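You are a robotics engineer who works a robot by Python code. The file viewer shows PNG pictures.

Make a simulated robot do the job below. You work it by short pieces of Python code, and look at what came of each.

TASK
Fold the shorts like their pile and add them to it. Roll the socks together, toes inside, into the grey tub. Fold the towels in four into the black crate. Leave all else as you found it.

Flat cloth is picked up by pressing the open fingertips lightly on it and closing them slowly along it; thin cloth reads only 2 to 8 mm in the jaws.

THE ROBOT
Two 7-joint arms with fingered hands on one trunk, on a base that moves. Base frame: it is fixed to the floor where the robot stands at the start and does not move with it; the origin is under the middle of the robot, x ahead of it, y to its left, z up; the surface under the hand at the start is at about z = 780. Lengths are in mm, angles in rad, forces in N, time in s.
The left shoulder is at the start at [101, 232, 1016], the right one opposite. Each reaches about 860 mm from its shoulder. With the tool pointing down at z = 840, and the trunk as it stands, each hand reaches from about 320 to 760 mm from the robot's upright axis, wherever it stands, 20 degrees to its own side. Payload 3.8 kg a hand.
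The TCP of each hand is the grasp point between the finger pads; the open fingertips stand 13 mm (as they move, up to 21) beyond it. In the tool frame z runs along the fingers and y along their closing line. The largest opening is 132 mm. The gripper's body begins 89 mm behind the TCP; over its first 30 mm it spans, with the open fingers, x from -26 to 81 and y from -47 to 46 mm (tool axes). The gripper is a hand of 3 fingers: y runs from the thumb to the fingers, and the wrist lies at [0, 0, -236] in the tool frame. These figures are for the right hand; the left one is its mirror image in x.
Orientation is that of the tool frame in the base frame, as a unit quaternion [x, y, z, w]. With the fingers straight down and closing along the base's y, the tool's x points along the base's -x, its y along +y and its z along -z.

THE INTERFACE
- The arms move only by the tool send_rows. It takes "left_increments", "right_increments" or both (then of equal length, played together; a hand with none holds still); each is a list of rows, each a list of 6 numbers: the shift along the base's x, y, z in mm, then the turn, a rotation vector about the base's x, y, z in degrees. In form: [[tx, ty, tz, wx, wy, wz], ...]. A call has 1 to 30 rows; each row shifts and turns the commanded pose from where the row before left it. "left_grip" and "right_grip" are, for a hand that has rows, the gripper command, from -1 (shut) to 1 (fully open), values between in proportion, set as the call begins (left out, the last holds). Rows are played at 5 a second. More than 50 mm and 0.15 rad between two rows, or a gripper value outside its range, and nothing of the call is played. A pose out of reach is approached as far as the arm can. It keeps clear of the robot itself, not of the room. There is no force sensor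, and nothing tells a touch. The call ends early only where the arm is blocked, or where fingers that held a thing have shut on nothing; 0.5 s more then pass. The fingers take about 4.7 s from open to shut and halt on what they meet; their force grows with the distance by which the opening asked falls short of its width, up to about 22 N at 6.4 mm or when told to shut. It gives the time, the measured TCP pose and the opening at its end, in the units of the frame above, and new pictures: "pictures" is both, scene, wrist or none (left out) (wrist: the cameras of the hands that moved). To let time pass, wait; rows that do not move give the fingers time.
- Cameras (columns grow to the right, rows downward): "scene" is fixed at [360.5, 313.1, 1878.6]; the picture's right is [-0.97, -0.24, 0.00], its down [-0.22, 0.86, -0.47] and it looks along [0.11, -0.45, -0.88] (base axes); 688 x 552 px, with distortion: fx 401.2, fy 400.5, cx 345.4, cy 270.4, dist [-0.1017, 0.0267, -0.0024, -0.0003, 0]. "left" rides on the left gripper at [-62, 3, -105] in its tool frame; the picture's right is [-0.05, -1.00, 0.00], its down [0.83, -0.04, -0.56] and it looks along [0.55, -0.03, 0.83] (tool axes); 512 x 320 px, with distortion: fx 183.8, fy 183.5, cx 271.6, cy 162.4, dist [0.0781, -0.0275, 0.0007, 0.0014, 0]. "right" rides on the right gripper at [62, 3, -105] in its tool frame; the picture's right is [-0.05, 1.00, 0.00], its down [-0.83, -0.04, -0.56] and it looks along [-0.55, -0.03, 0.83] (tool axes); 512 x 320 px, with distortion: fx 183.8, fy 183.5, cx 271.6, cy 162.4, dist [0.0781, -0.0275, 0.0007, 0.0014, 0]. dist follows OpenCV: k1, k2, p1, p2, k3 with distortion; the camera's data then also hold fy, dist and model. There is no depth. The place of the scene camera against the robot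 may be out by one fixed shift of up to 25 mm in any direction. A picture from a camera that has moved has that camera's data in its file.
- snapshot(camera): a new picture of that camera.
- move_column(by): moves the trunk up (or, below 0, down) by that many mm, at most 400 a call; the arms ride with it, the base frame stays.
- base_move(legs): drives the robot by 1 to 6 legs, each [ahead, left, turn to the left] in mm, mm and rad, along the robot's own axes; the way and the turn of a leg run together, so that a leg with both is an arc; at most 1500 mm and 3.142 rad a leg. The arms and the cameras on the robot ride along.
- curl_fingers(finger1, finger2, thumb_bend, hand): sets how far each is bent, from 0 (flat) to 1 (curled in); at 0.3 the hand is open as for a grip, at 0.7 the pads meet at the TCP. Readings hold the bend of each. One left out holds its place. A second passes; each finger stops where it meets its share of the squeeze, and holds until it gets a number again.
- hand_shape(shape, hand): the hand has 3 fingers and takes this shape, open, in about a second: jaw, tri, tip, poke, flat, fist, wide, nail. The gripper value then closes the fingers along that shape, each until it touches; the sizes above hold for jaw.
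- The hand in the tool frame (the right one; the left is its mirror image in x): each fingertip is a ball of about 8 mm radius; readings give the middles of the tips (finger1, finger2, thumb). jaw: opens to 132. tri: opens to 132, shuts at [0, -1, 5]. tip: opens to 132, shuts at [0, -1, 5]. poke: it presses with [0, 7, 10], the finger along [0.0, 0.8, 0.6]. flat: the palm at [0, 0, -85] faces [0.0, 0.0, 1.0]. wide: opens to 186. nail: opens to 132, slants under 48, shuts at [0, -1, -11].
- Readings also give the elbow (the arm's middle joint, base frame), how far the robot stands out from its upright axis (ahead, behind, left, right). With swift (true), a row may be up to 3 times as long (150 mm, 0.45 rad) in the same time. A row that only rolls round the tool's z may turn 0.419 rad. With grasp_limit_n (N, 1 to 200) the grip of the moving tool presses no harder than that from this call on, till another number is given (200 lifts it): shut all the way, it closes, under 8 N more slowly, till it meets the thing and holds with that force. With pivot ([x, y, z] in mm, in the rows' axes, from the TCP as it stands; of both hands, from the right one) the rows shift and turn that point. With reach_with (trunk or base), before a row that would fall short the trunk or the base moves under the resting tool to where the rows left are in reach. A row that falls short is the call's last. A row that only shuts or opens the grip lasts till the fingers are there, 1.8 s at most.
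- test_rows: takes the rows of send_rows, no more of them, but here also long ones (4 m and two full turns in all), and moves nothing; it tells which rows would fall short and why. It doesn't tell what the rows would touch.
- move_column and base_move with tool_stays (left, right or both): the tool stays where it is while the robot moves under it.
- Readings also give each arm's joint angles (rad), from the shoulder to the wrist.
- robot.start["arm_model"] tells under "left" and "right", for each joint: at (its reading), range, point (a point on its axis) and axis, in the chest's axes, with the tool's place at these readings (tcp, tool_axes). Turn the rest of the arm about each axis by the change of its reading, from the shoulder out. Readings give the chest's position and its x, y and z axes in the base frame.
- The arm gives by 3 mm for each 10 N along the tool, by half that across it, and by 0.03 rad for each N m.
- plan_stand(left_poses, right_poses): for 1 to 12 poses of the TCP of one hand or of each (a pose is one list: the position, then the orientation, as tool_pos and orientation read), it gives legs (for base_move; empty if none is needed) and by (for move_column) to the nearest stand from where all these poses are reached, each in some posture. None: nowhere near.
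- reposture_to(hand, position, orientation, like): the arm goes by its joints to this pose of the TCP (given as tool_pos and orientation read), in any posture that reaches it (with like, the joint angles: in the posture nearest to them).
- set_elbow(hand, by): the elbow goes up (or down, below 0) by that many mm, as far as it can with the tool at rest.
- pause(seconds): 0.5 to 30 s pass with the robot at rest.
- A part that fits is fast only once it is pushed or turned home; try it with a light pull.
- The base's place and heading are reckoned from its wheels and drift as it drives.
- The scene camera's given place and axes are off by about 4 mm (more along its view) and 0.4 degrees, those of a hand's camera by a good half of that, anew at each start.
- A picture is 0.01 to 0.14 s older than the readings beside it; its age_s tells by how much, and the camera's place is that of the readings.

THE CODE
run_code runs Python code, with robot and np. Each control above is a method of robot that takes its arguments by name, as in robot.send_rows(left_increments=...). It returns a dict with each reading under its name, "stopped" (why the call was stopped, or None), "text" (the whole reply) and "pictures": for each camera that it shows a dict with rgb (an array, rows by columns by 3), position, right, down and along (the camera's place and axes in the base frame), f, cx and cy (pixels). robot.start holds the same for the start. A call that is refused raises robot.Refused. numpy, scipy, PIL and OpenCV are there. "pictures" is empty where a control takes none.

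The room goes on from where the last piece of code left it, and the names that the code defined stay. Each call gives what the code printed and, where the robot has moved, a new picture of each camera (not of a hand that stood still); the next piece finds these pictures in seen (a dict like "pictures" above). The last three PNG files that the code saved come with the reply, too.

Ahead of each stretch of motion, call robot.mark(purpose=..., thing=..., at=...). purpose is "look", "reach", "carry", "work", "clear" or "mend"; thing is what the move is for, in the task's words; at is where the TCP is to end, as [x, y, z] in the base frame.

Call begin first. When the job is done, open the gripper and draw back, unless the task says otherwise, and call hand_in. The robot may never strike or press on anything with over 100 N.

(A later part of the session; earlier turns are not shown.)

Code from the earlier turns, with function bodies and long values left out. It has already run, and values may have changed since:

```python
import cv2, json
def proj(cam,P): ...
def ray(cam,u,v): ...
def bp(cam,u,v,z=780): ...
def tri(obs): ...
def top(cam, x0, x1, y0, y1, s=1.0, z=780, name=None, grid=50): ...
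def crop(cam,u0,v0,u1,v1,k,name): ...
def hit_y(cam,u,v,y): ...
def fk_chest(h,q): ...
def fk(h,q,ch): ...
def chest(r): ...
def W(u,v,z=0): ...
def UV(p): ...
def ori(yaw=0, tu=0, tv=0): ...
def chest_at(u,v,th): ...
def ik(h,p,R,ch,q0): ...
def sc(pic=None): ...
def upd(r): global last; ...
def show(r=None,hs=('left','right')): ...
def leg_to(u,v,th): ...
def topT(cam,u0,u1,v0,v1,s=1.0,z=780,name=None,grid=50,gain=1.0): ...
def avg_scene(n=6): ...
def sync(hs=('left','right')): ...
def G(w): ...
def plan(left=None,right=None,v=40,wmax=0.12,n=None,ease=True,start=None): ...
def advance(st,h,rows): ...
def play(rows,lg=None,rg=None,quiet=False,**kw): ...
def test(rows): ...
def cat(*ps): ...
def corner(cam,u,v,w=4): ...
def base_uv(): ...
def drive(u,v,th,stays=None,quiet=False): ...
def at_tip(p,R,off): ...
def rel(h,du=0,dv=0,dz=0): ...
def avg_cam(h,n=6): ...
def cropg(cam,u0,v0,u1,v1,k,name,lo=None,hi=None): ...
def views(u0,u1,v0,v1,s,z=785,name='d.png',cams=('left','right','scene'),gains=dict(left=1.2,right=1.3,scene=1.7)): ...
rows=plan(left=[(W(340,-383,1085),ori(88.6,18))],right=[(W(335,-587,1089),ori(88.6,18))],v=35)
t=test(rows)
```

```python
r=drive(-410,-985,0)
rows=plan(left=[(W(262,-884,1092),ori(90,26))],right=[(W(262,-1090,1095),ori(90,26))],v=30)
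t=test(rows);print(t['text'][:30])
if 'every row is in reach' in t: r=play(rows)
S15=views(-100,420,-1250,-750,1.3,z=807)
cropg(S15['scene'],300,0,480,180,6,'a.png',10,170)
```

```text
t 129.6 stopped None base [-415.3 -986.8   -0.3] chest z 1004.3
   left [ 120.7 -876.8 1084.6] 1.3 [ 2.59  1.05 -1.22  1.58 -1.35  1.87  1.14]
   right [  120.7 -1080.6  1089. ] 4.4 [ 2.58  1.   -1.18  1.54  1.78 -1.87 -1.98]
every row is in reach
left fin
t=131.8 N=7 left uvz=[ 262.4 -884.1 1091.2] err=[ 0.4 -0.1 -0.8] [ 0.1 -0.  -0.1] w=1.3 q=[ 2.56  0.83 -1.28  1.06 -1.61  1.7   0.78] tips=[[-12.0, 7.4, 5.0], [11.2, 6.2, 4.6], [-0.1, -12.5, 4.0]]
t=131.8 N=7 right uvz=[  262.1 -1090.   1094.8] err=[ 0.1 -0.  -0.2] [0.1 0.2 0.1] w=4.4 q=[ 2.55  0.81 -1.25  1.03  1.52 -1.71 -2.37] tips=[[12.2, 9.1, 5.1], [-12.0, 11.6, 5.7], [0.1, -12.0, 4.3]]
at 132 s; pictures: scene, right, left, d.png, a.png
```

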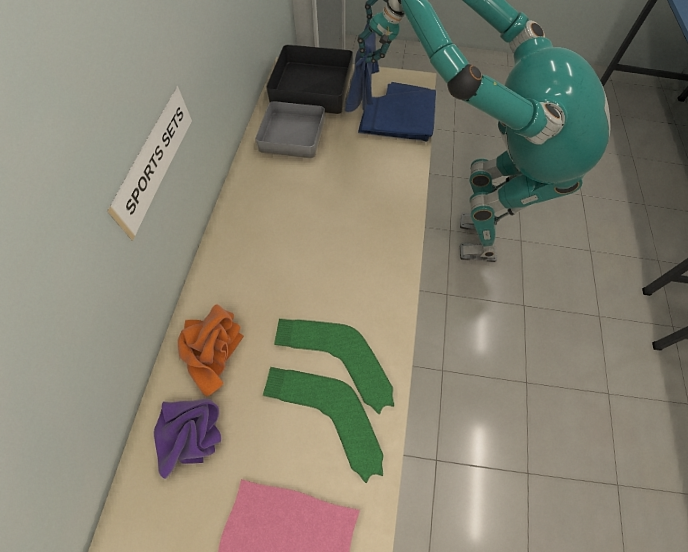

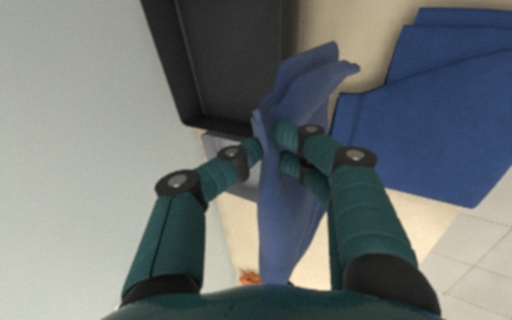

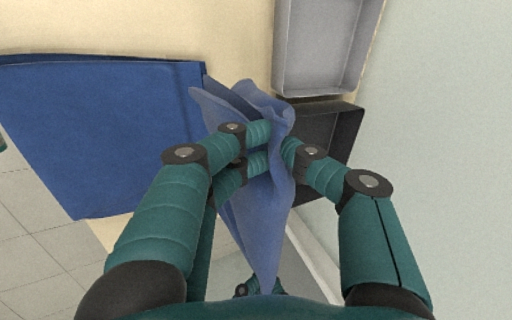

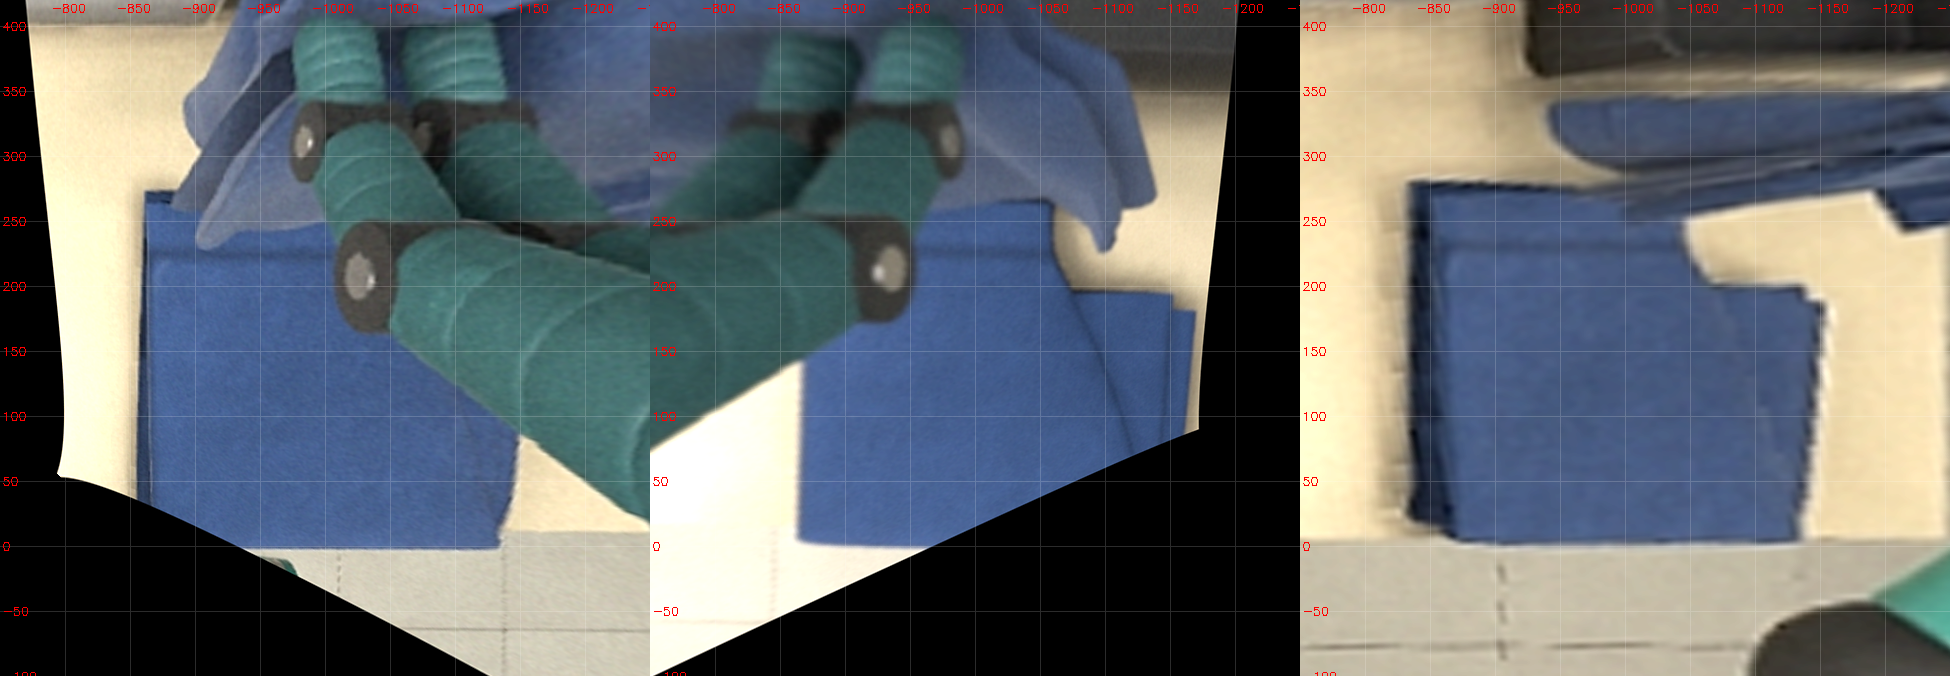

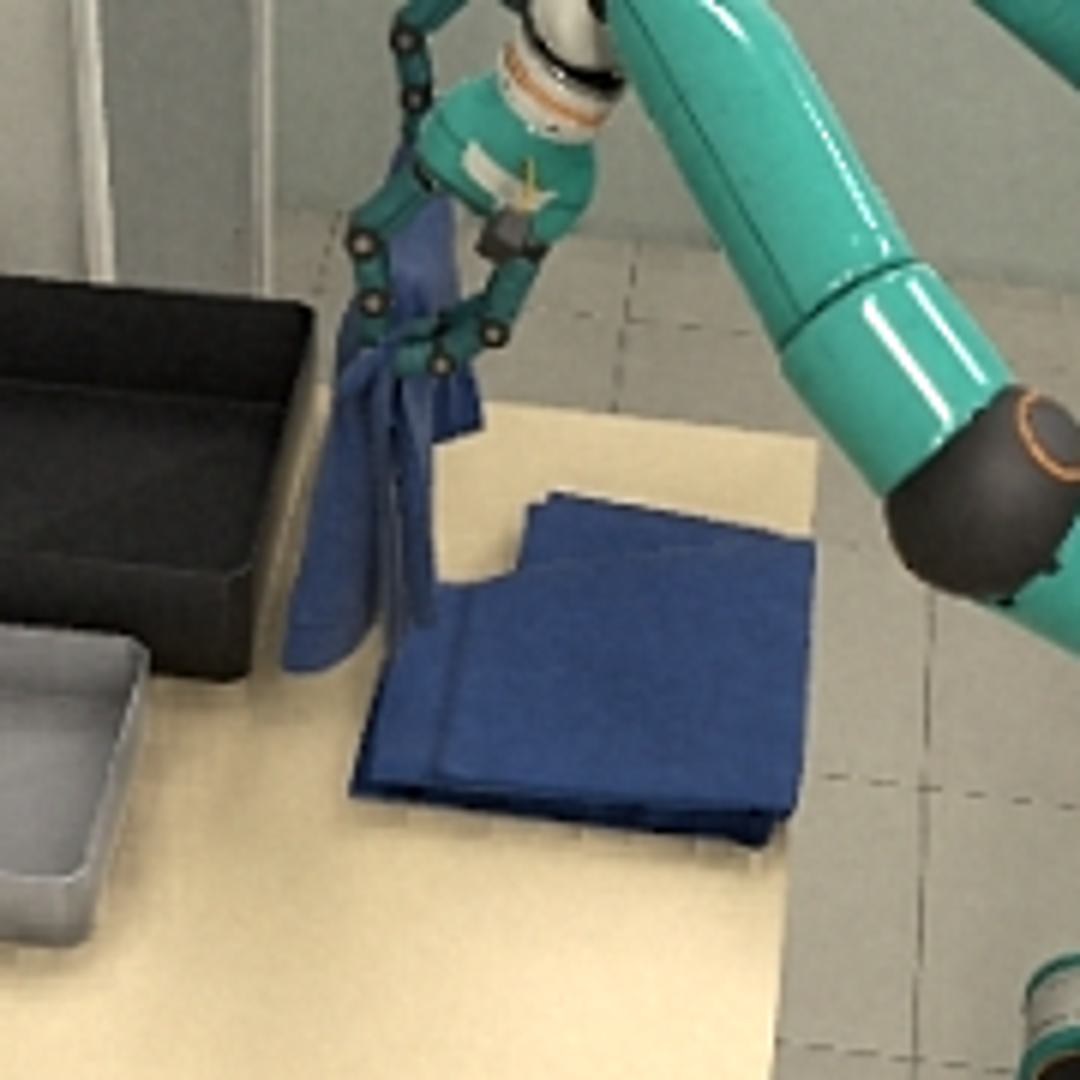

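```python
print(UV(tri([(S15['left'],243,80),(S15['scene'],349,111)])[0]))
rows=plan(left=[(W(250,-893,1045),ori(90,27)),(W(130,-893,935),ori(90,31))],right=[(W(250,-1099,1048),ori(90,27)),(W(130,-1099,938),ori(90,31))],v=22)
t=test(rows);print(t['text'][:30])
if 'every row is in reach' in t: r=play(rows)
cropg(sc(),320,30,470,160,7,'a.png',10,170)
```

```text
[ 321.63 -882.35  860.58]
every row is in reach
left fin
t=137.0 N=12 left uvz=[ 129.6 -893.2  935.2] err=[-0.4 -0.2  0.2] [ 0.1  0.1 -0.1] w=1.3 q=[ 2.36  1.13 -1.33  2.06 -1.73  1.54  1.48] tips=[[-12.0, 7.4, 5.0], [11.2, 6.2, 4.6], [-0.1, -12.5, 4.0]]
t=137.0 N=12 right uvz=[  129.7 -1099.    937.6] err=[-0.3 -0.  -0.4] [0.1 0.2 0. ] w=4.4 q=[ 2.32  1.17 -1.29  2.08  1.41 -1.56 -1.7 ] tips=[[12.2, 9.1, 5.1], [-12.0, 11.6, 5.7], [0.1, -12.0, 4.3]]
at 137 s; pictures: scene, right, left, a.png
```

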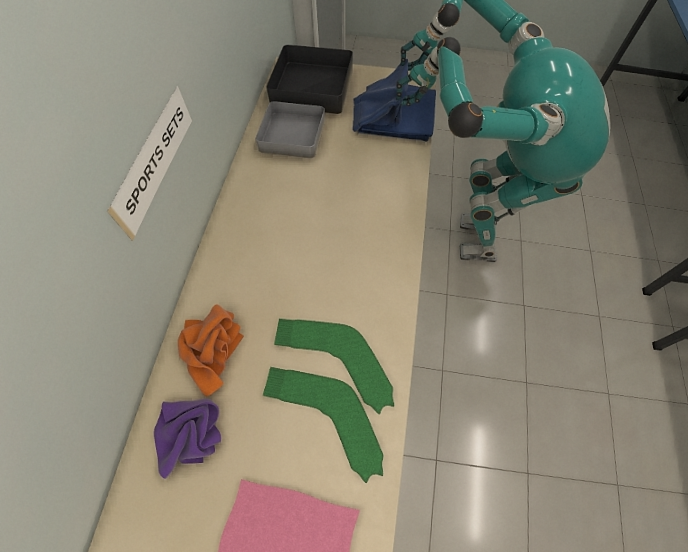

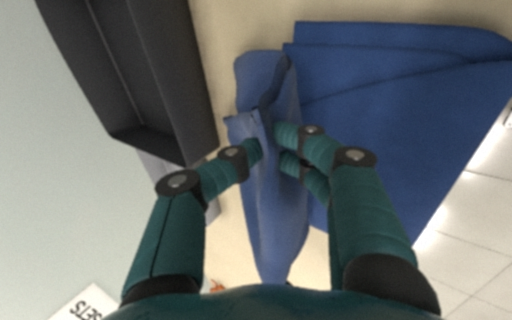

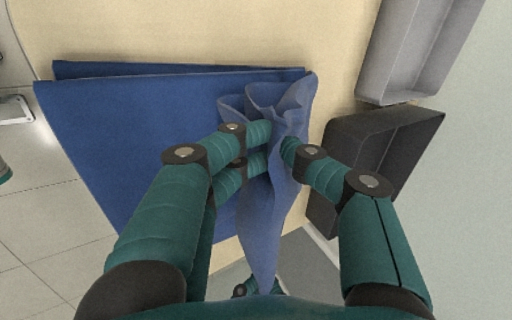

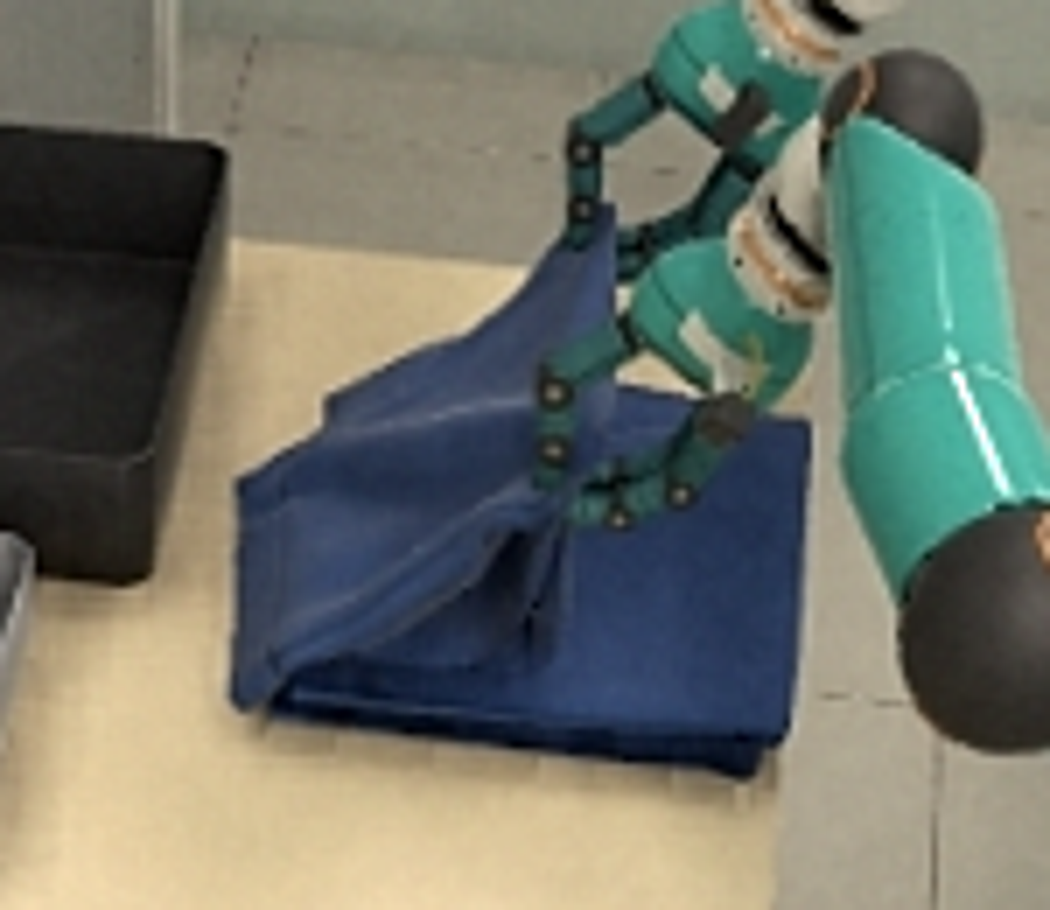

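```python
cropg(avg_cam('left'),190,50,340,200,6,'a.png',10,190);cropg(avg_cam('right'),200,20,350,170,6,'b.png',10,190)
```

```text
at 137 s; pictures: a.png, b.png
```

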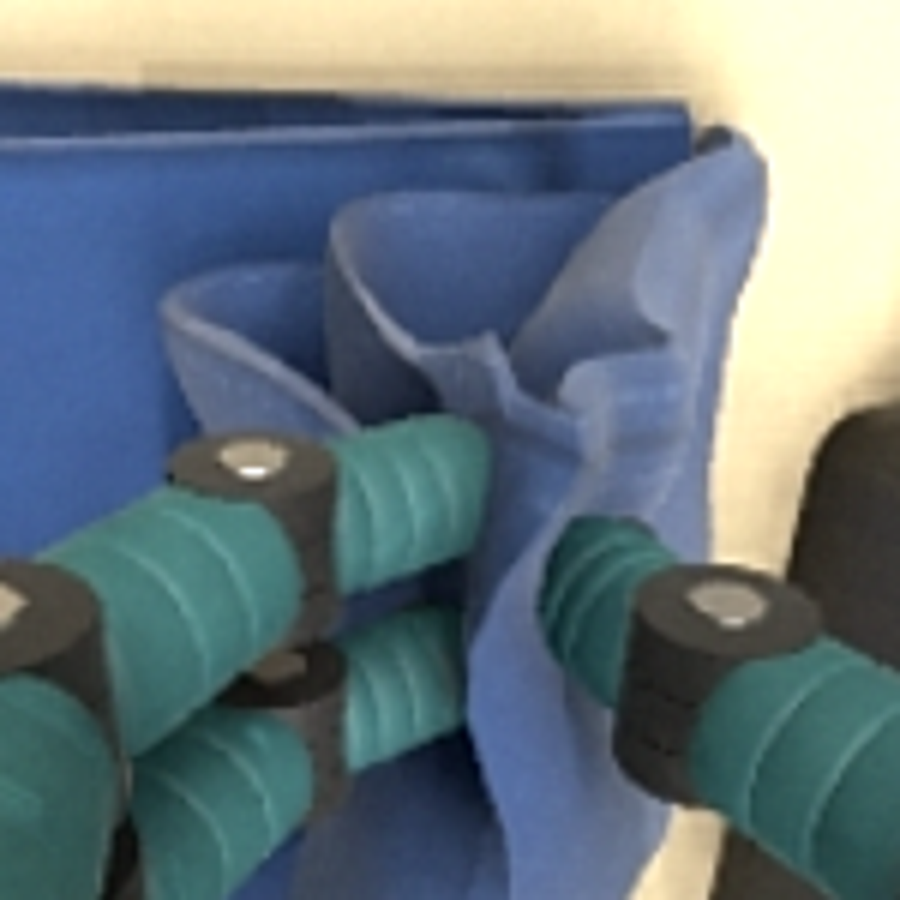

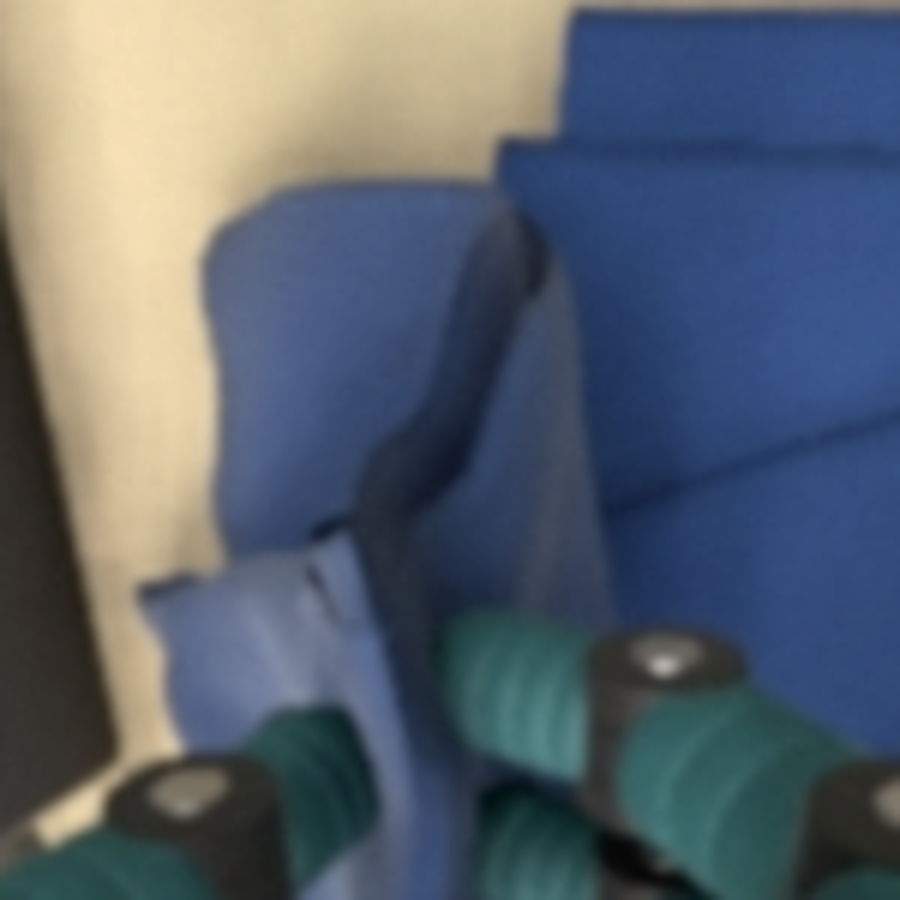

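```python
rows=plan(left=[(W(55,-891,885),ori(90,33)),(W(24,-890,832),ori(90,35))],right=[(W(55,-1097,888),ori(90,33)),(W(24,-1097,835),ori(90,35))],v=20)
t=test(rows);print(t['text'][:30])
if 'every row is in reach' in t: r=play(rows)
S16=views(-100,420,-1250,-750,1.3,z=815)
cropg(S16['scene'],320,30,470,160,7,'a.png',10,170)
```

```text
left hand would fall short: ro
at 137 s; pictures: scene, d.png, a.png
```

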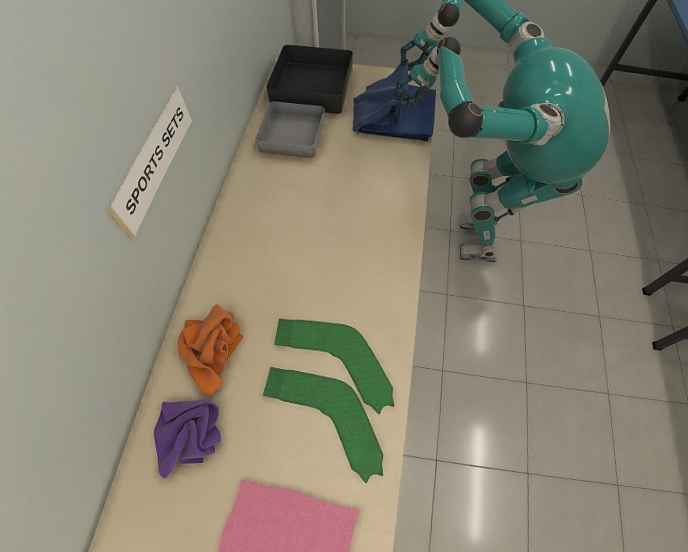

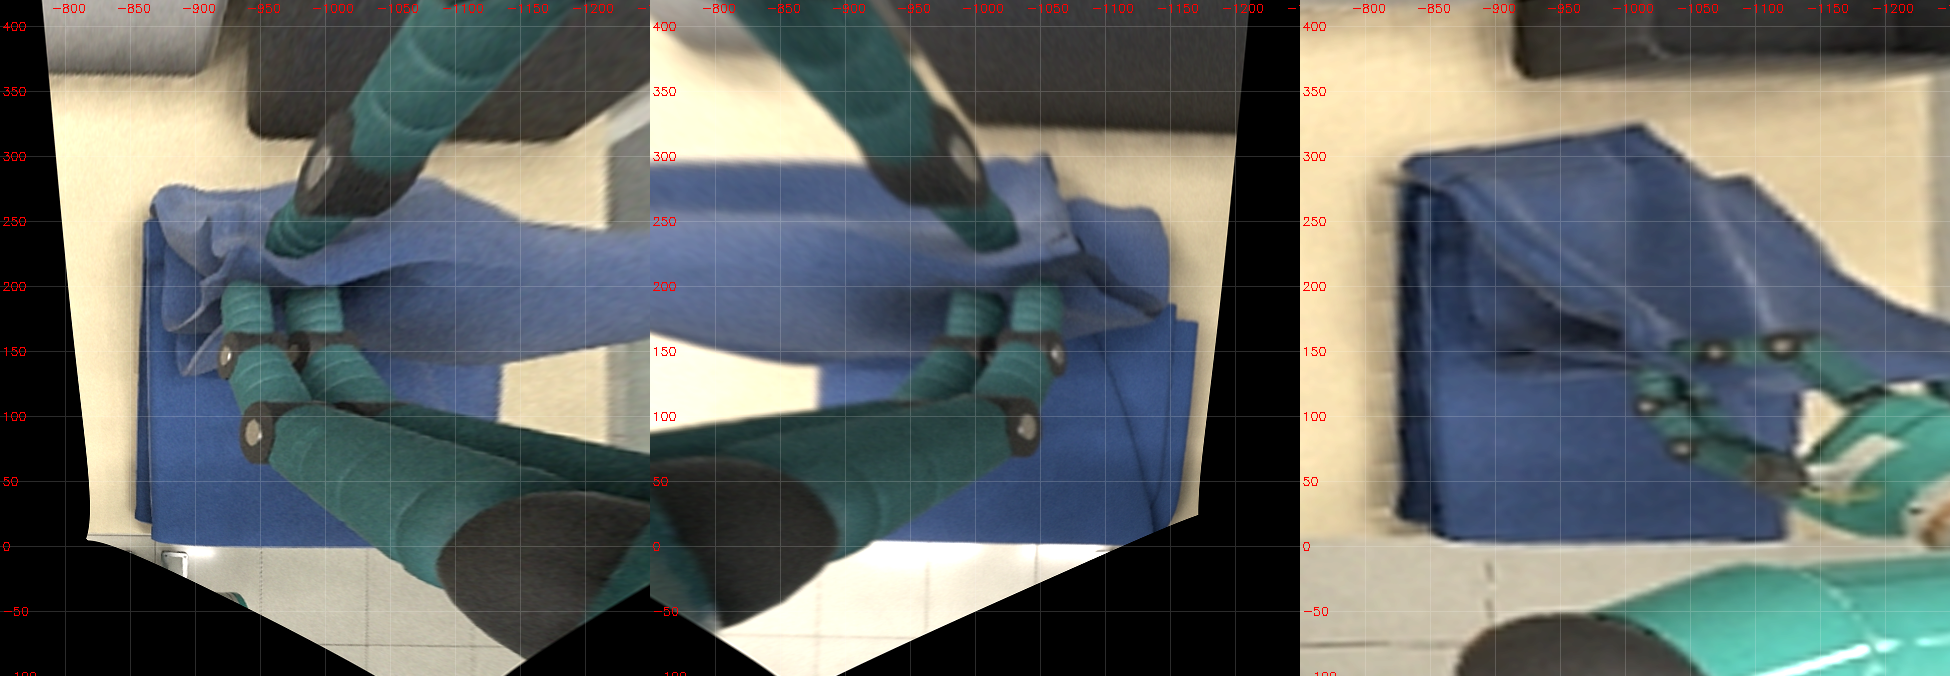

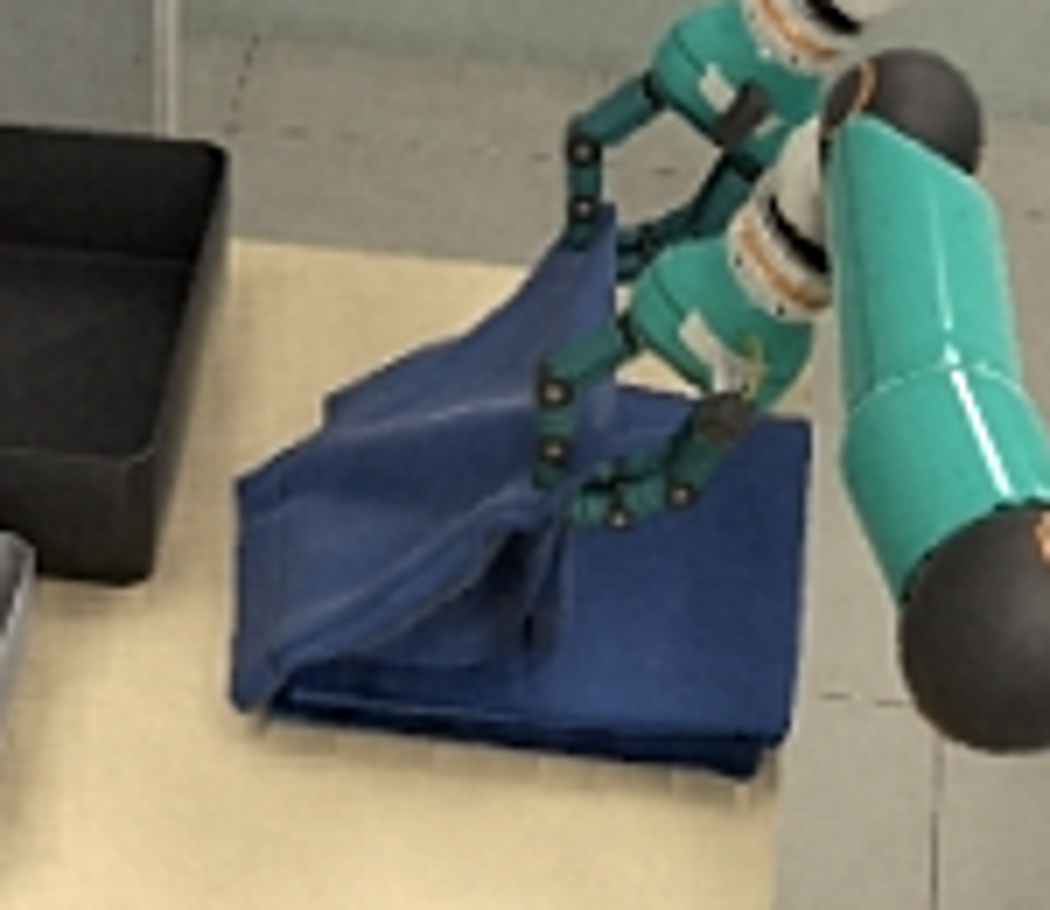

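```python
print(t['text'][:500])
for tu in (28,24,20,15):
    rows=plan(left=[(W(55,-891,885),ori(90,tu+2)),(W(22,-890,831),ori(90,tu))],right=[(W(55,-1097,888),ori(90,tu+2)),(W(22,-1097,834),ori(90,tu))],v=20)
    t=test(rows);print(tu,t['text'][:150])
```

```text
left hand would fall short: row 10 (row 10: joint 4, 6 at its end (1 is at the shoulder); short by 8.0 mm and 0.0 rad; the last pose is in reach with the trunk moved by 50.0 mm; with reach_with the robot looks for a place from which the rows are in reach)
right hand would fall short: row 9 (row 9: joint 4, 6 at its end (1 is at the shoulder); short by 8.0 mm and 0.0 rad; the last pose is in reach with the trunk moved by 50.0 mm; with reach_with the robot looks for a place from which the rows are
28 every row is in reach
left fingertips at the last pose, as now bent (base frame): [[350.0, -873.0, 823.0], [353.0, -897.0, 824.0], [367.0, -884.0, 833
24 every row is in reach
left fingertips at the last pose, as now bent (base frame): [[350.0, -873.0, 824.0], [352.0, -897.0, 824.0], [367.0, -884.0, 832
20 every row is in reach
left fingertips at the last pose, as now bent (base frame): [[349.0, -873.0, 824.0], [352.0, -897.0, 824.0], [368.0, -884.0, 831
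15 every row is in reach
left fingertips at the last pose, as now bent (base frame): [[348.0, -874.0, 824.0], [351.0, -897.0, 825.0], [368.0, -884.0, 830
at 137 s; pictures: scene
```

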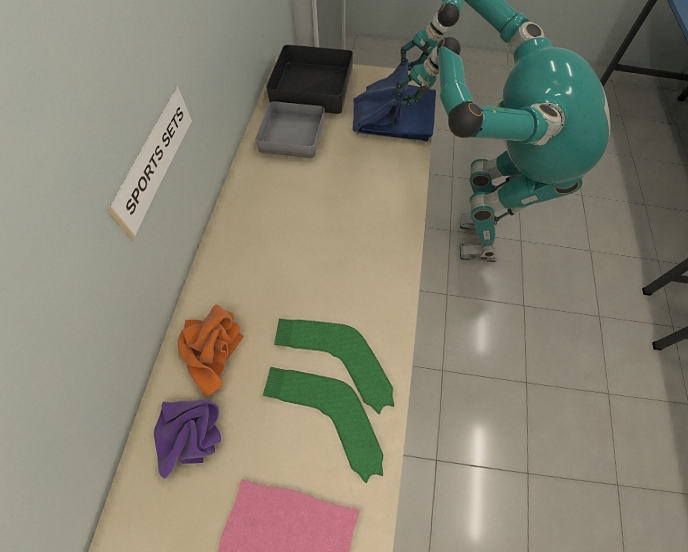

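```python
tu=27
rows=plan(left=[(W(55,-891,885),ori(90,tu+2)),(W(22,-890,831),ori(90,tu))],right=[(W(55,-1097,888),ori(90,tu+2)),(W(22,-1097,834),ori(90,tu))],v=20)
r=play(rows)
S16=views(-100,420,-1250,-750,1.3,z=815)
cropg(S16['scene'],320,30,470,160,7,'a.png',10,170)
```

```text
t=139.8 N=10 left uvz=[  22.  -890.   832.8] err=[0.  0.  1.8] [-0.2 -0.4  0.2] w=1.5 q=[ 2.21  1.1  -1.4   2.46 -1.87  1.56  1.88] tips=[[-12.0, 7.4, 5.0], [11.2, 6.2, 4.6], [-0.1, -12.5, 4.0]]
t=139.8 N=10 right uvz=[   21.8 -1096.8   834.6] err=[-0.2  0.2  0.6] [-0.1 -0.3 -0.1] w=4.4 q=[ 2.17  1.13 -1.35  2.48  1.27 -1.58 -1.3 ] tips=[[12.2, 9.1, 5.1], [-12.0, 11.6, 5.7], [0.1, -12.0, 4.3]]
at 140 s; pictures: scene, right, left, d.png, a.png
```

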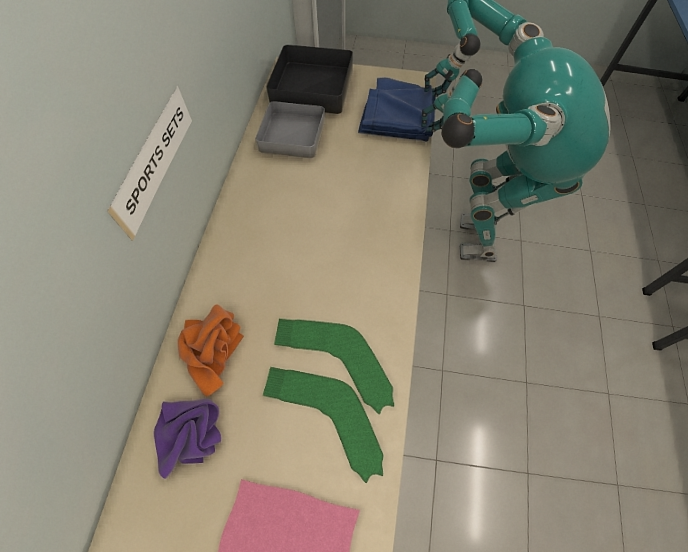

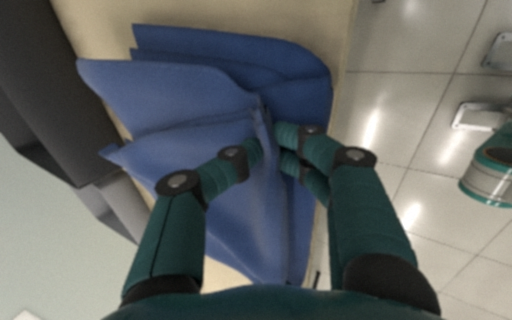

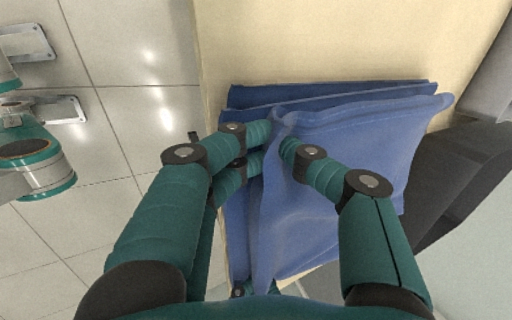

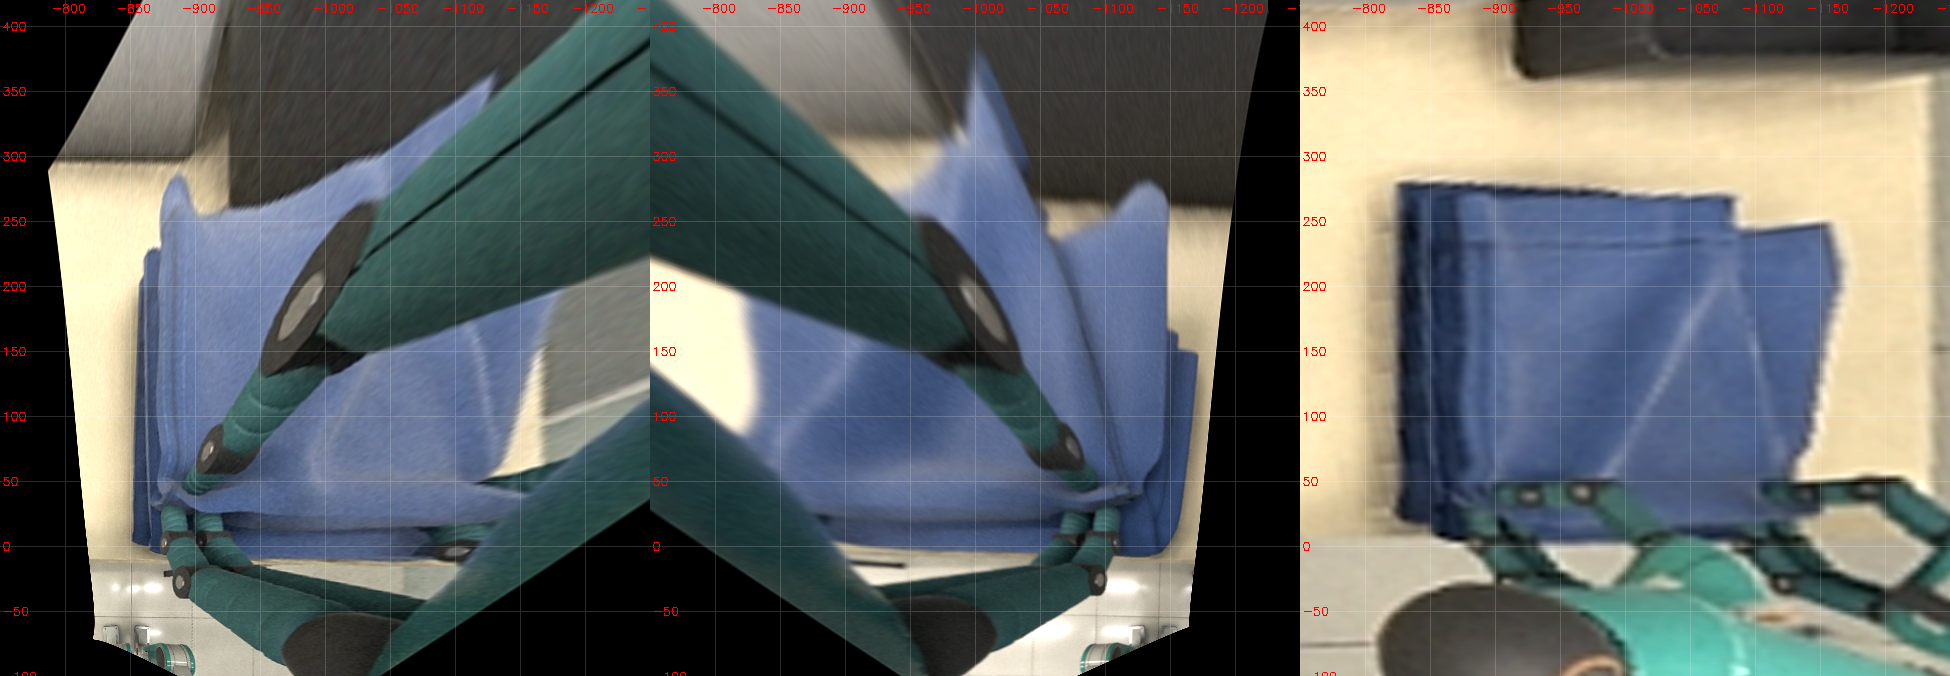

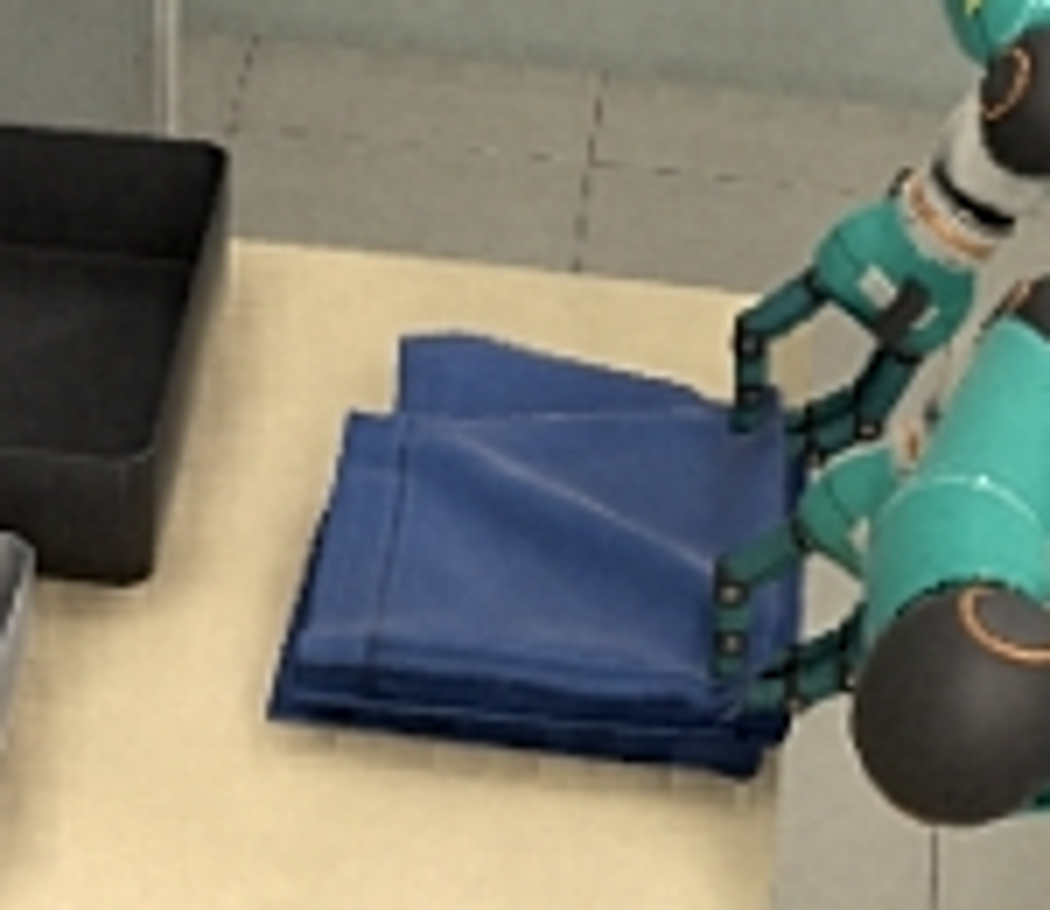

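```python
robot.mark(purpose='clear',thing='shorts',at=W(60,-890,930).tolist())
r=play(plan(left=[rel('left',-3,0,9)],right=[rel('right',-3,0,8)],n=2,ease=False),lg=30,rg=32)
rows=plan(left=[(W(14,-890,875),ori(90,22)),(W(40,-880,940),ori(90,5))],right=[(W(14,-1097,878),ori(90,22)),(W(40,-1107,940),ori(90,5))],v=30)
t=test(rows);print(t['text'][:30])
if 'every row is in reach' in t: r=play(rows,lg=45,rg=45)
S17=views(-100,420,-1250,-750,1.3,z=822)
cropg(S17['scene'],320,30,470,160,7,'a.png',10,170)
```

```text
t=140.8 N=2 left uvz=[  18.4 -889.2  839.3] err=[-0.6  0.8 -0.7] [-0.3 -0.2  0.1] w=30.8 q=[ 2.23  1.11 -1.38  2.47 -1.83  1.56  1.88] tips=[[-12.5, 22.9, 4.3], [11.9, 23.3, 5.0], [0.3, -23.9, 4.3]]
t=140.8 N=2 right uvz=[   18.7 -1096.9   841.1] err=[-0.3  0.1 -0.9] [-0.2  0.1 -0.1] w=33.4 q=[ 2.2   1.14 -1.35  2.48  1.32 -1.57 -1.3 ] tips=[[11.9, 24.3, 5.0], [-12.0, 23.9, 4.8], [-0.1, -26.2, 3.7]]
every row is in reach
left fin
t=142.6 N=6 left uvz=[  39.6 -880.2  940.1] err=[-0.4 -0.2  0.1] [-0.3  0.2  0.2] w=45.5 q=[ 2.35  1.15 -1.24  1.99 -1.24  1.69  1.41] tips=[[-12.4, 31.0, 5.1], [11.3, 30.8, 4.4], [-0.3, -31.2, 4.4]]
t=142.6 N=6 right uvz=[   39.5 -1106.7   940. ] err=[-0.5  0.3  0. ] [0.2 0.4 0.2] w=45.8 q=[ 2.32  1.17 -1.2   2.    1.9  -1.71 -1.76] tips=[[12.2, 31.4, 4.7], [-11.8, 31.4, 4.9], [0.6, -31.3, 4.4]]
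at 143 s; pictures: scene, right, left, d.png, a.png
```

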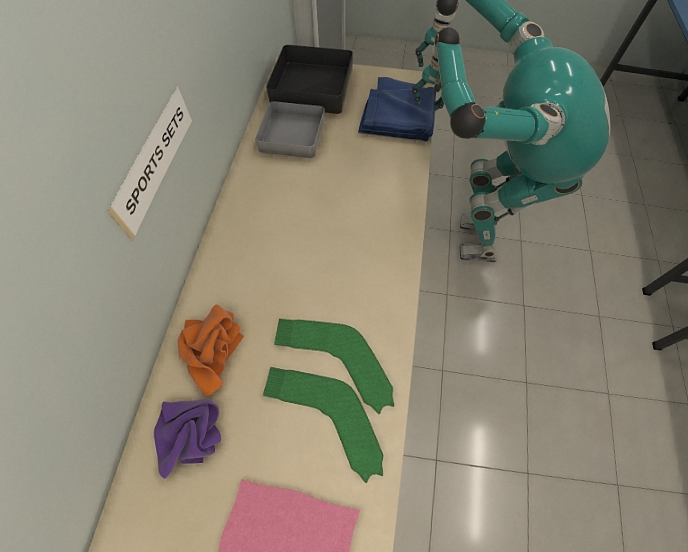

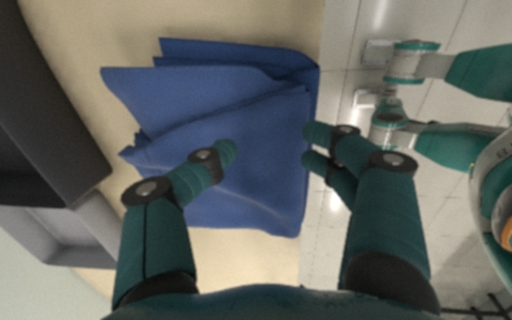

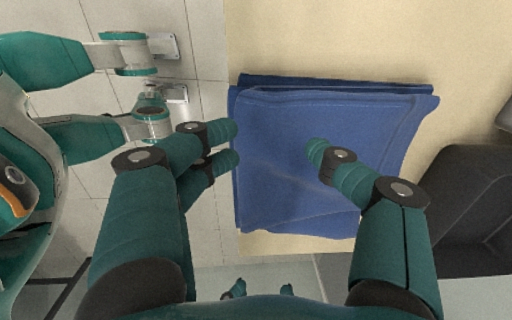

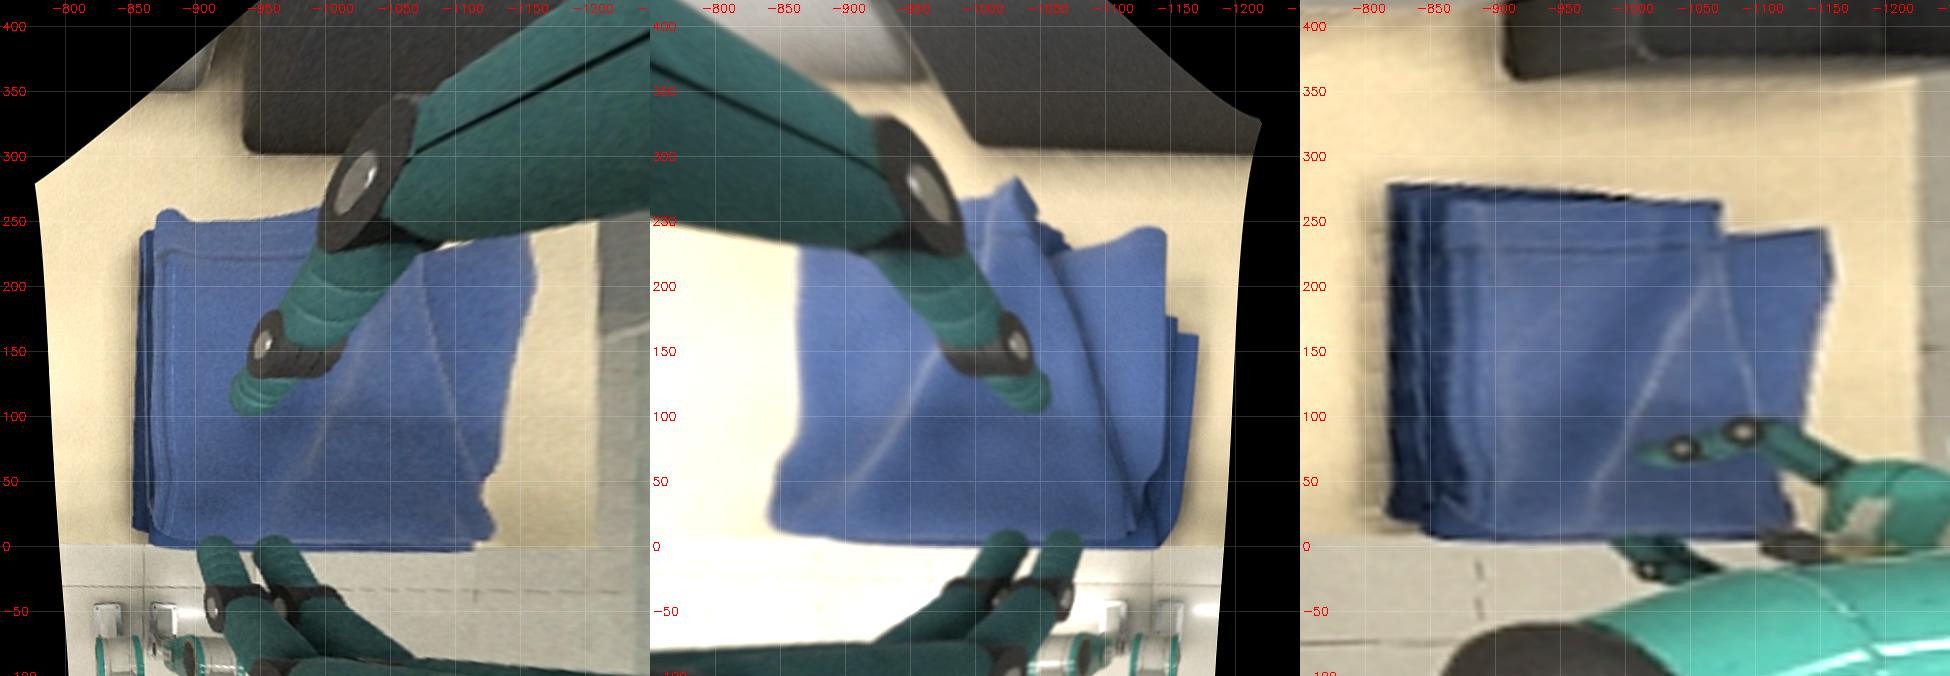

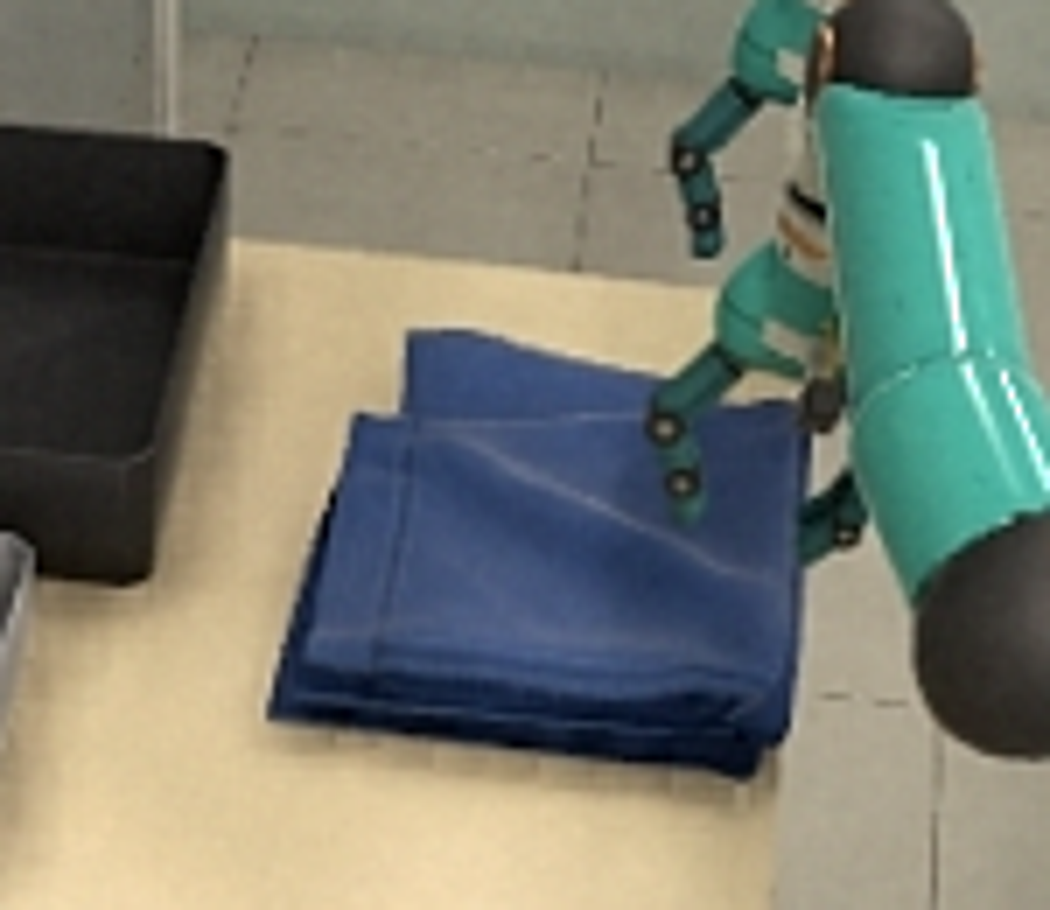

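```python
SB=avg_scene(8)
im=topT(SB,0,720,-200,600,2,z=783,gain=1.3,name='a.png')
raw=topT(SB,0,450,-150,400,2,z=783,grid=0).astype(int)
m=((raw[...,1]>raw[...,0]+15)&(raw[...,1]>raw[...,2]+15)).astype(np.uint8)
n,lab,st,cen=cv2.connectedComponentsWithStats(m)
socks=[]
for i in range(1,n):
    if st[i,4]>5000:
        c=max(cv2.findContours((lab==i).astype(np.uint8),cv2.RETR_EXTERNAL,cv2.CHAIN_APPROX_NONE)[0],key=len)
        ap=cv2.approxPolyDP(c,5,True)[:,0]
        socks.append(np.c_[450-c[:,0,1]/2,400-c[:,0,0]/2]);print(st[i,4]/4,[(450-p[1]/2,400-p[0]/2) for p in ap.tolist()])
```

```text
34839.75 [(396.5, -70.5), (394.0, 0.0), (391.0, 5.0), (238.5, 2.5), (196.5, 20.5), (115.5, 124.0), (76.5, 144.5), (63.5, 123.5), (41.5, 118.5), (52.5, 67.0), (140.5, -48.0), (172.0, -76.0), (198.5, -84.5), (232.5, -85.5), (341.5, -79.0)]
34980.75 [(387.0, 73.5), (388.0, 149.0), (233.5, 161.0), (204.5, 174.0), (191.5, 185.5), (123.0, 292.5), (108.5, 299.0), (89.0, 315.5), (83.5, 313.5), (73.0, 296.5), (48.5, 293.0), (55.5, 240.5), (114.0, 146.0), (143.0, 106.0), (165.5, 85.5), (183.5, 77.5), (208.5, 73.5), (308.0, 70.0)]
at 143 s; pictures: a.png
```

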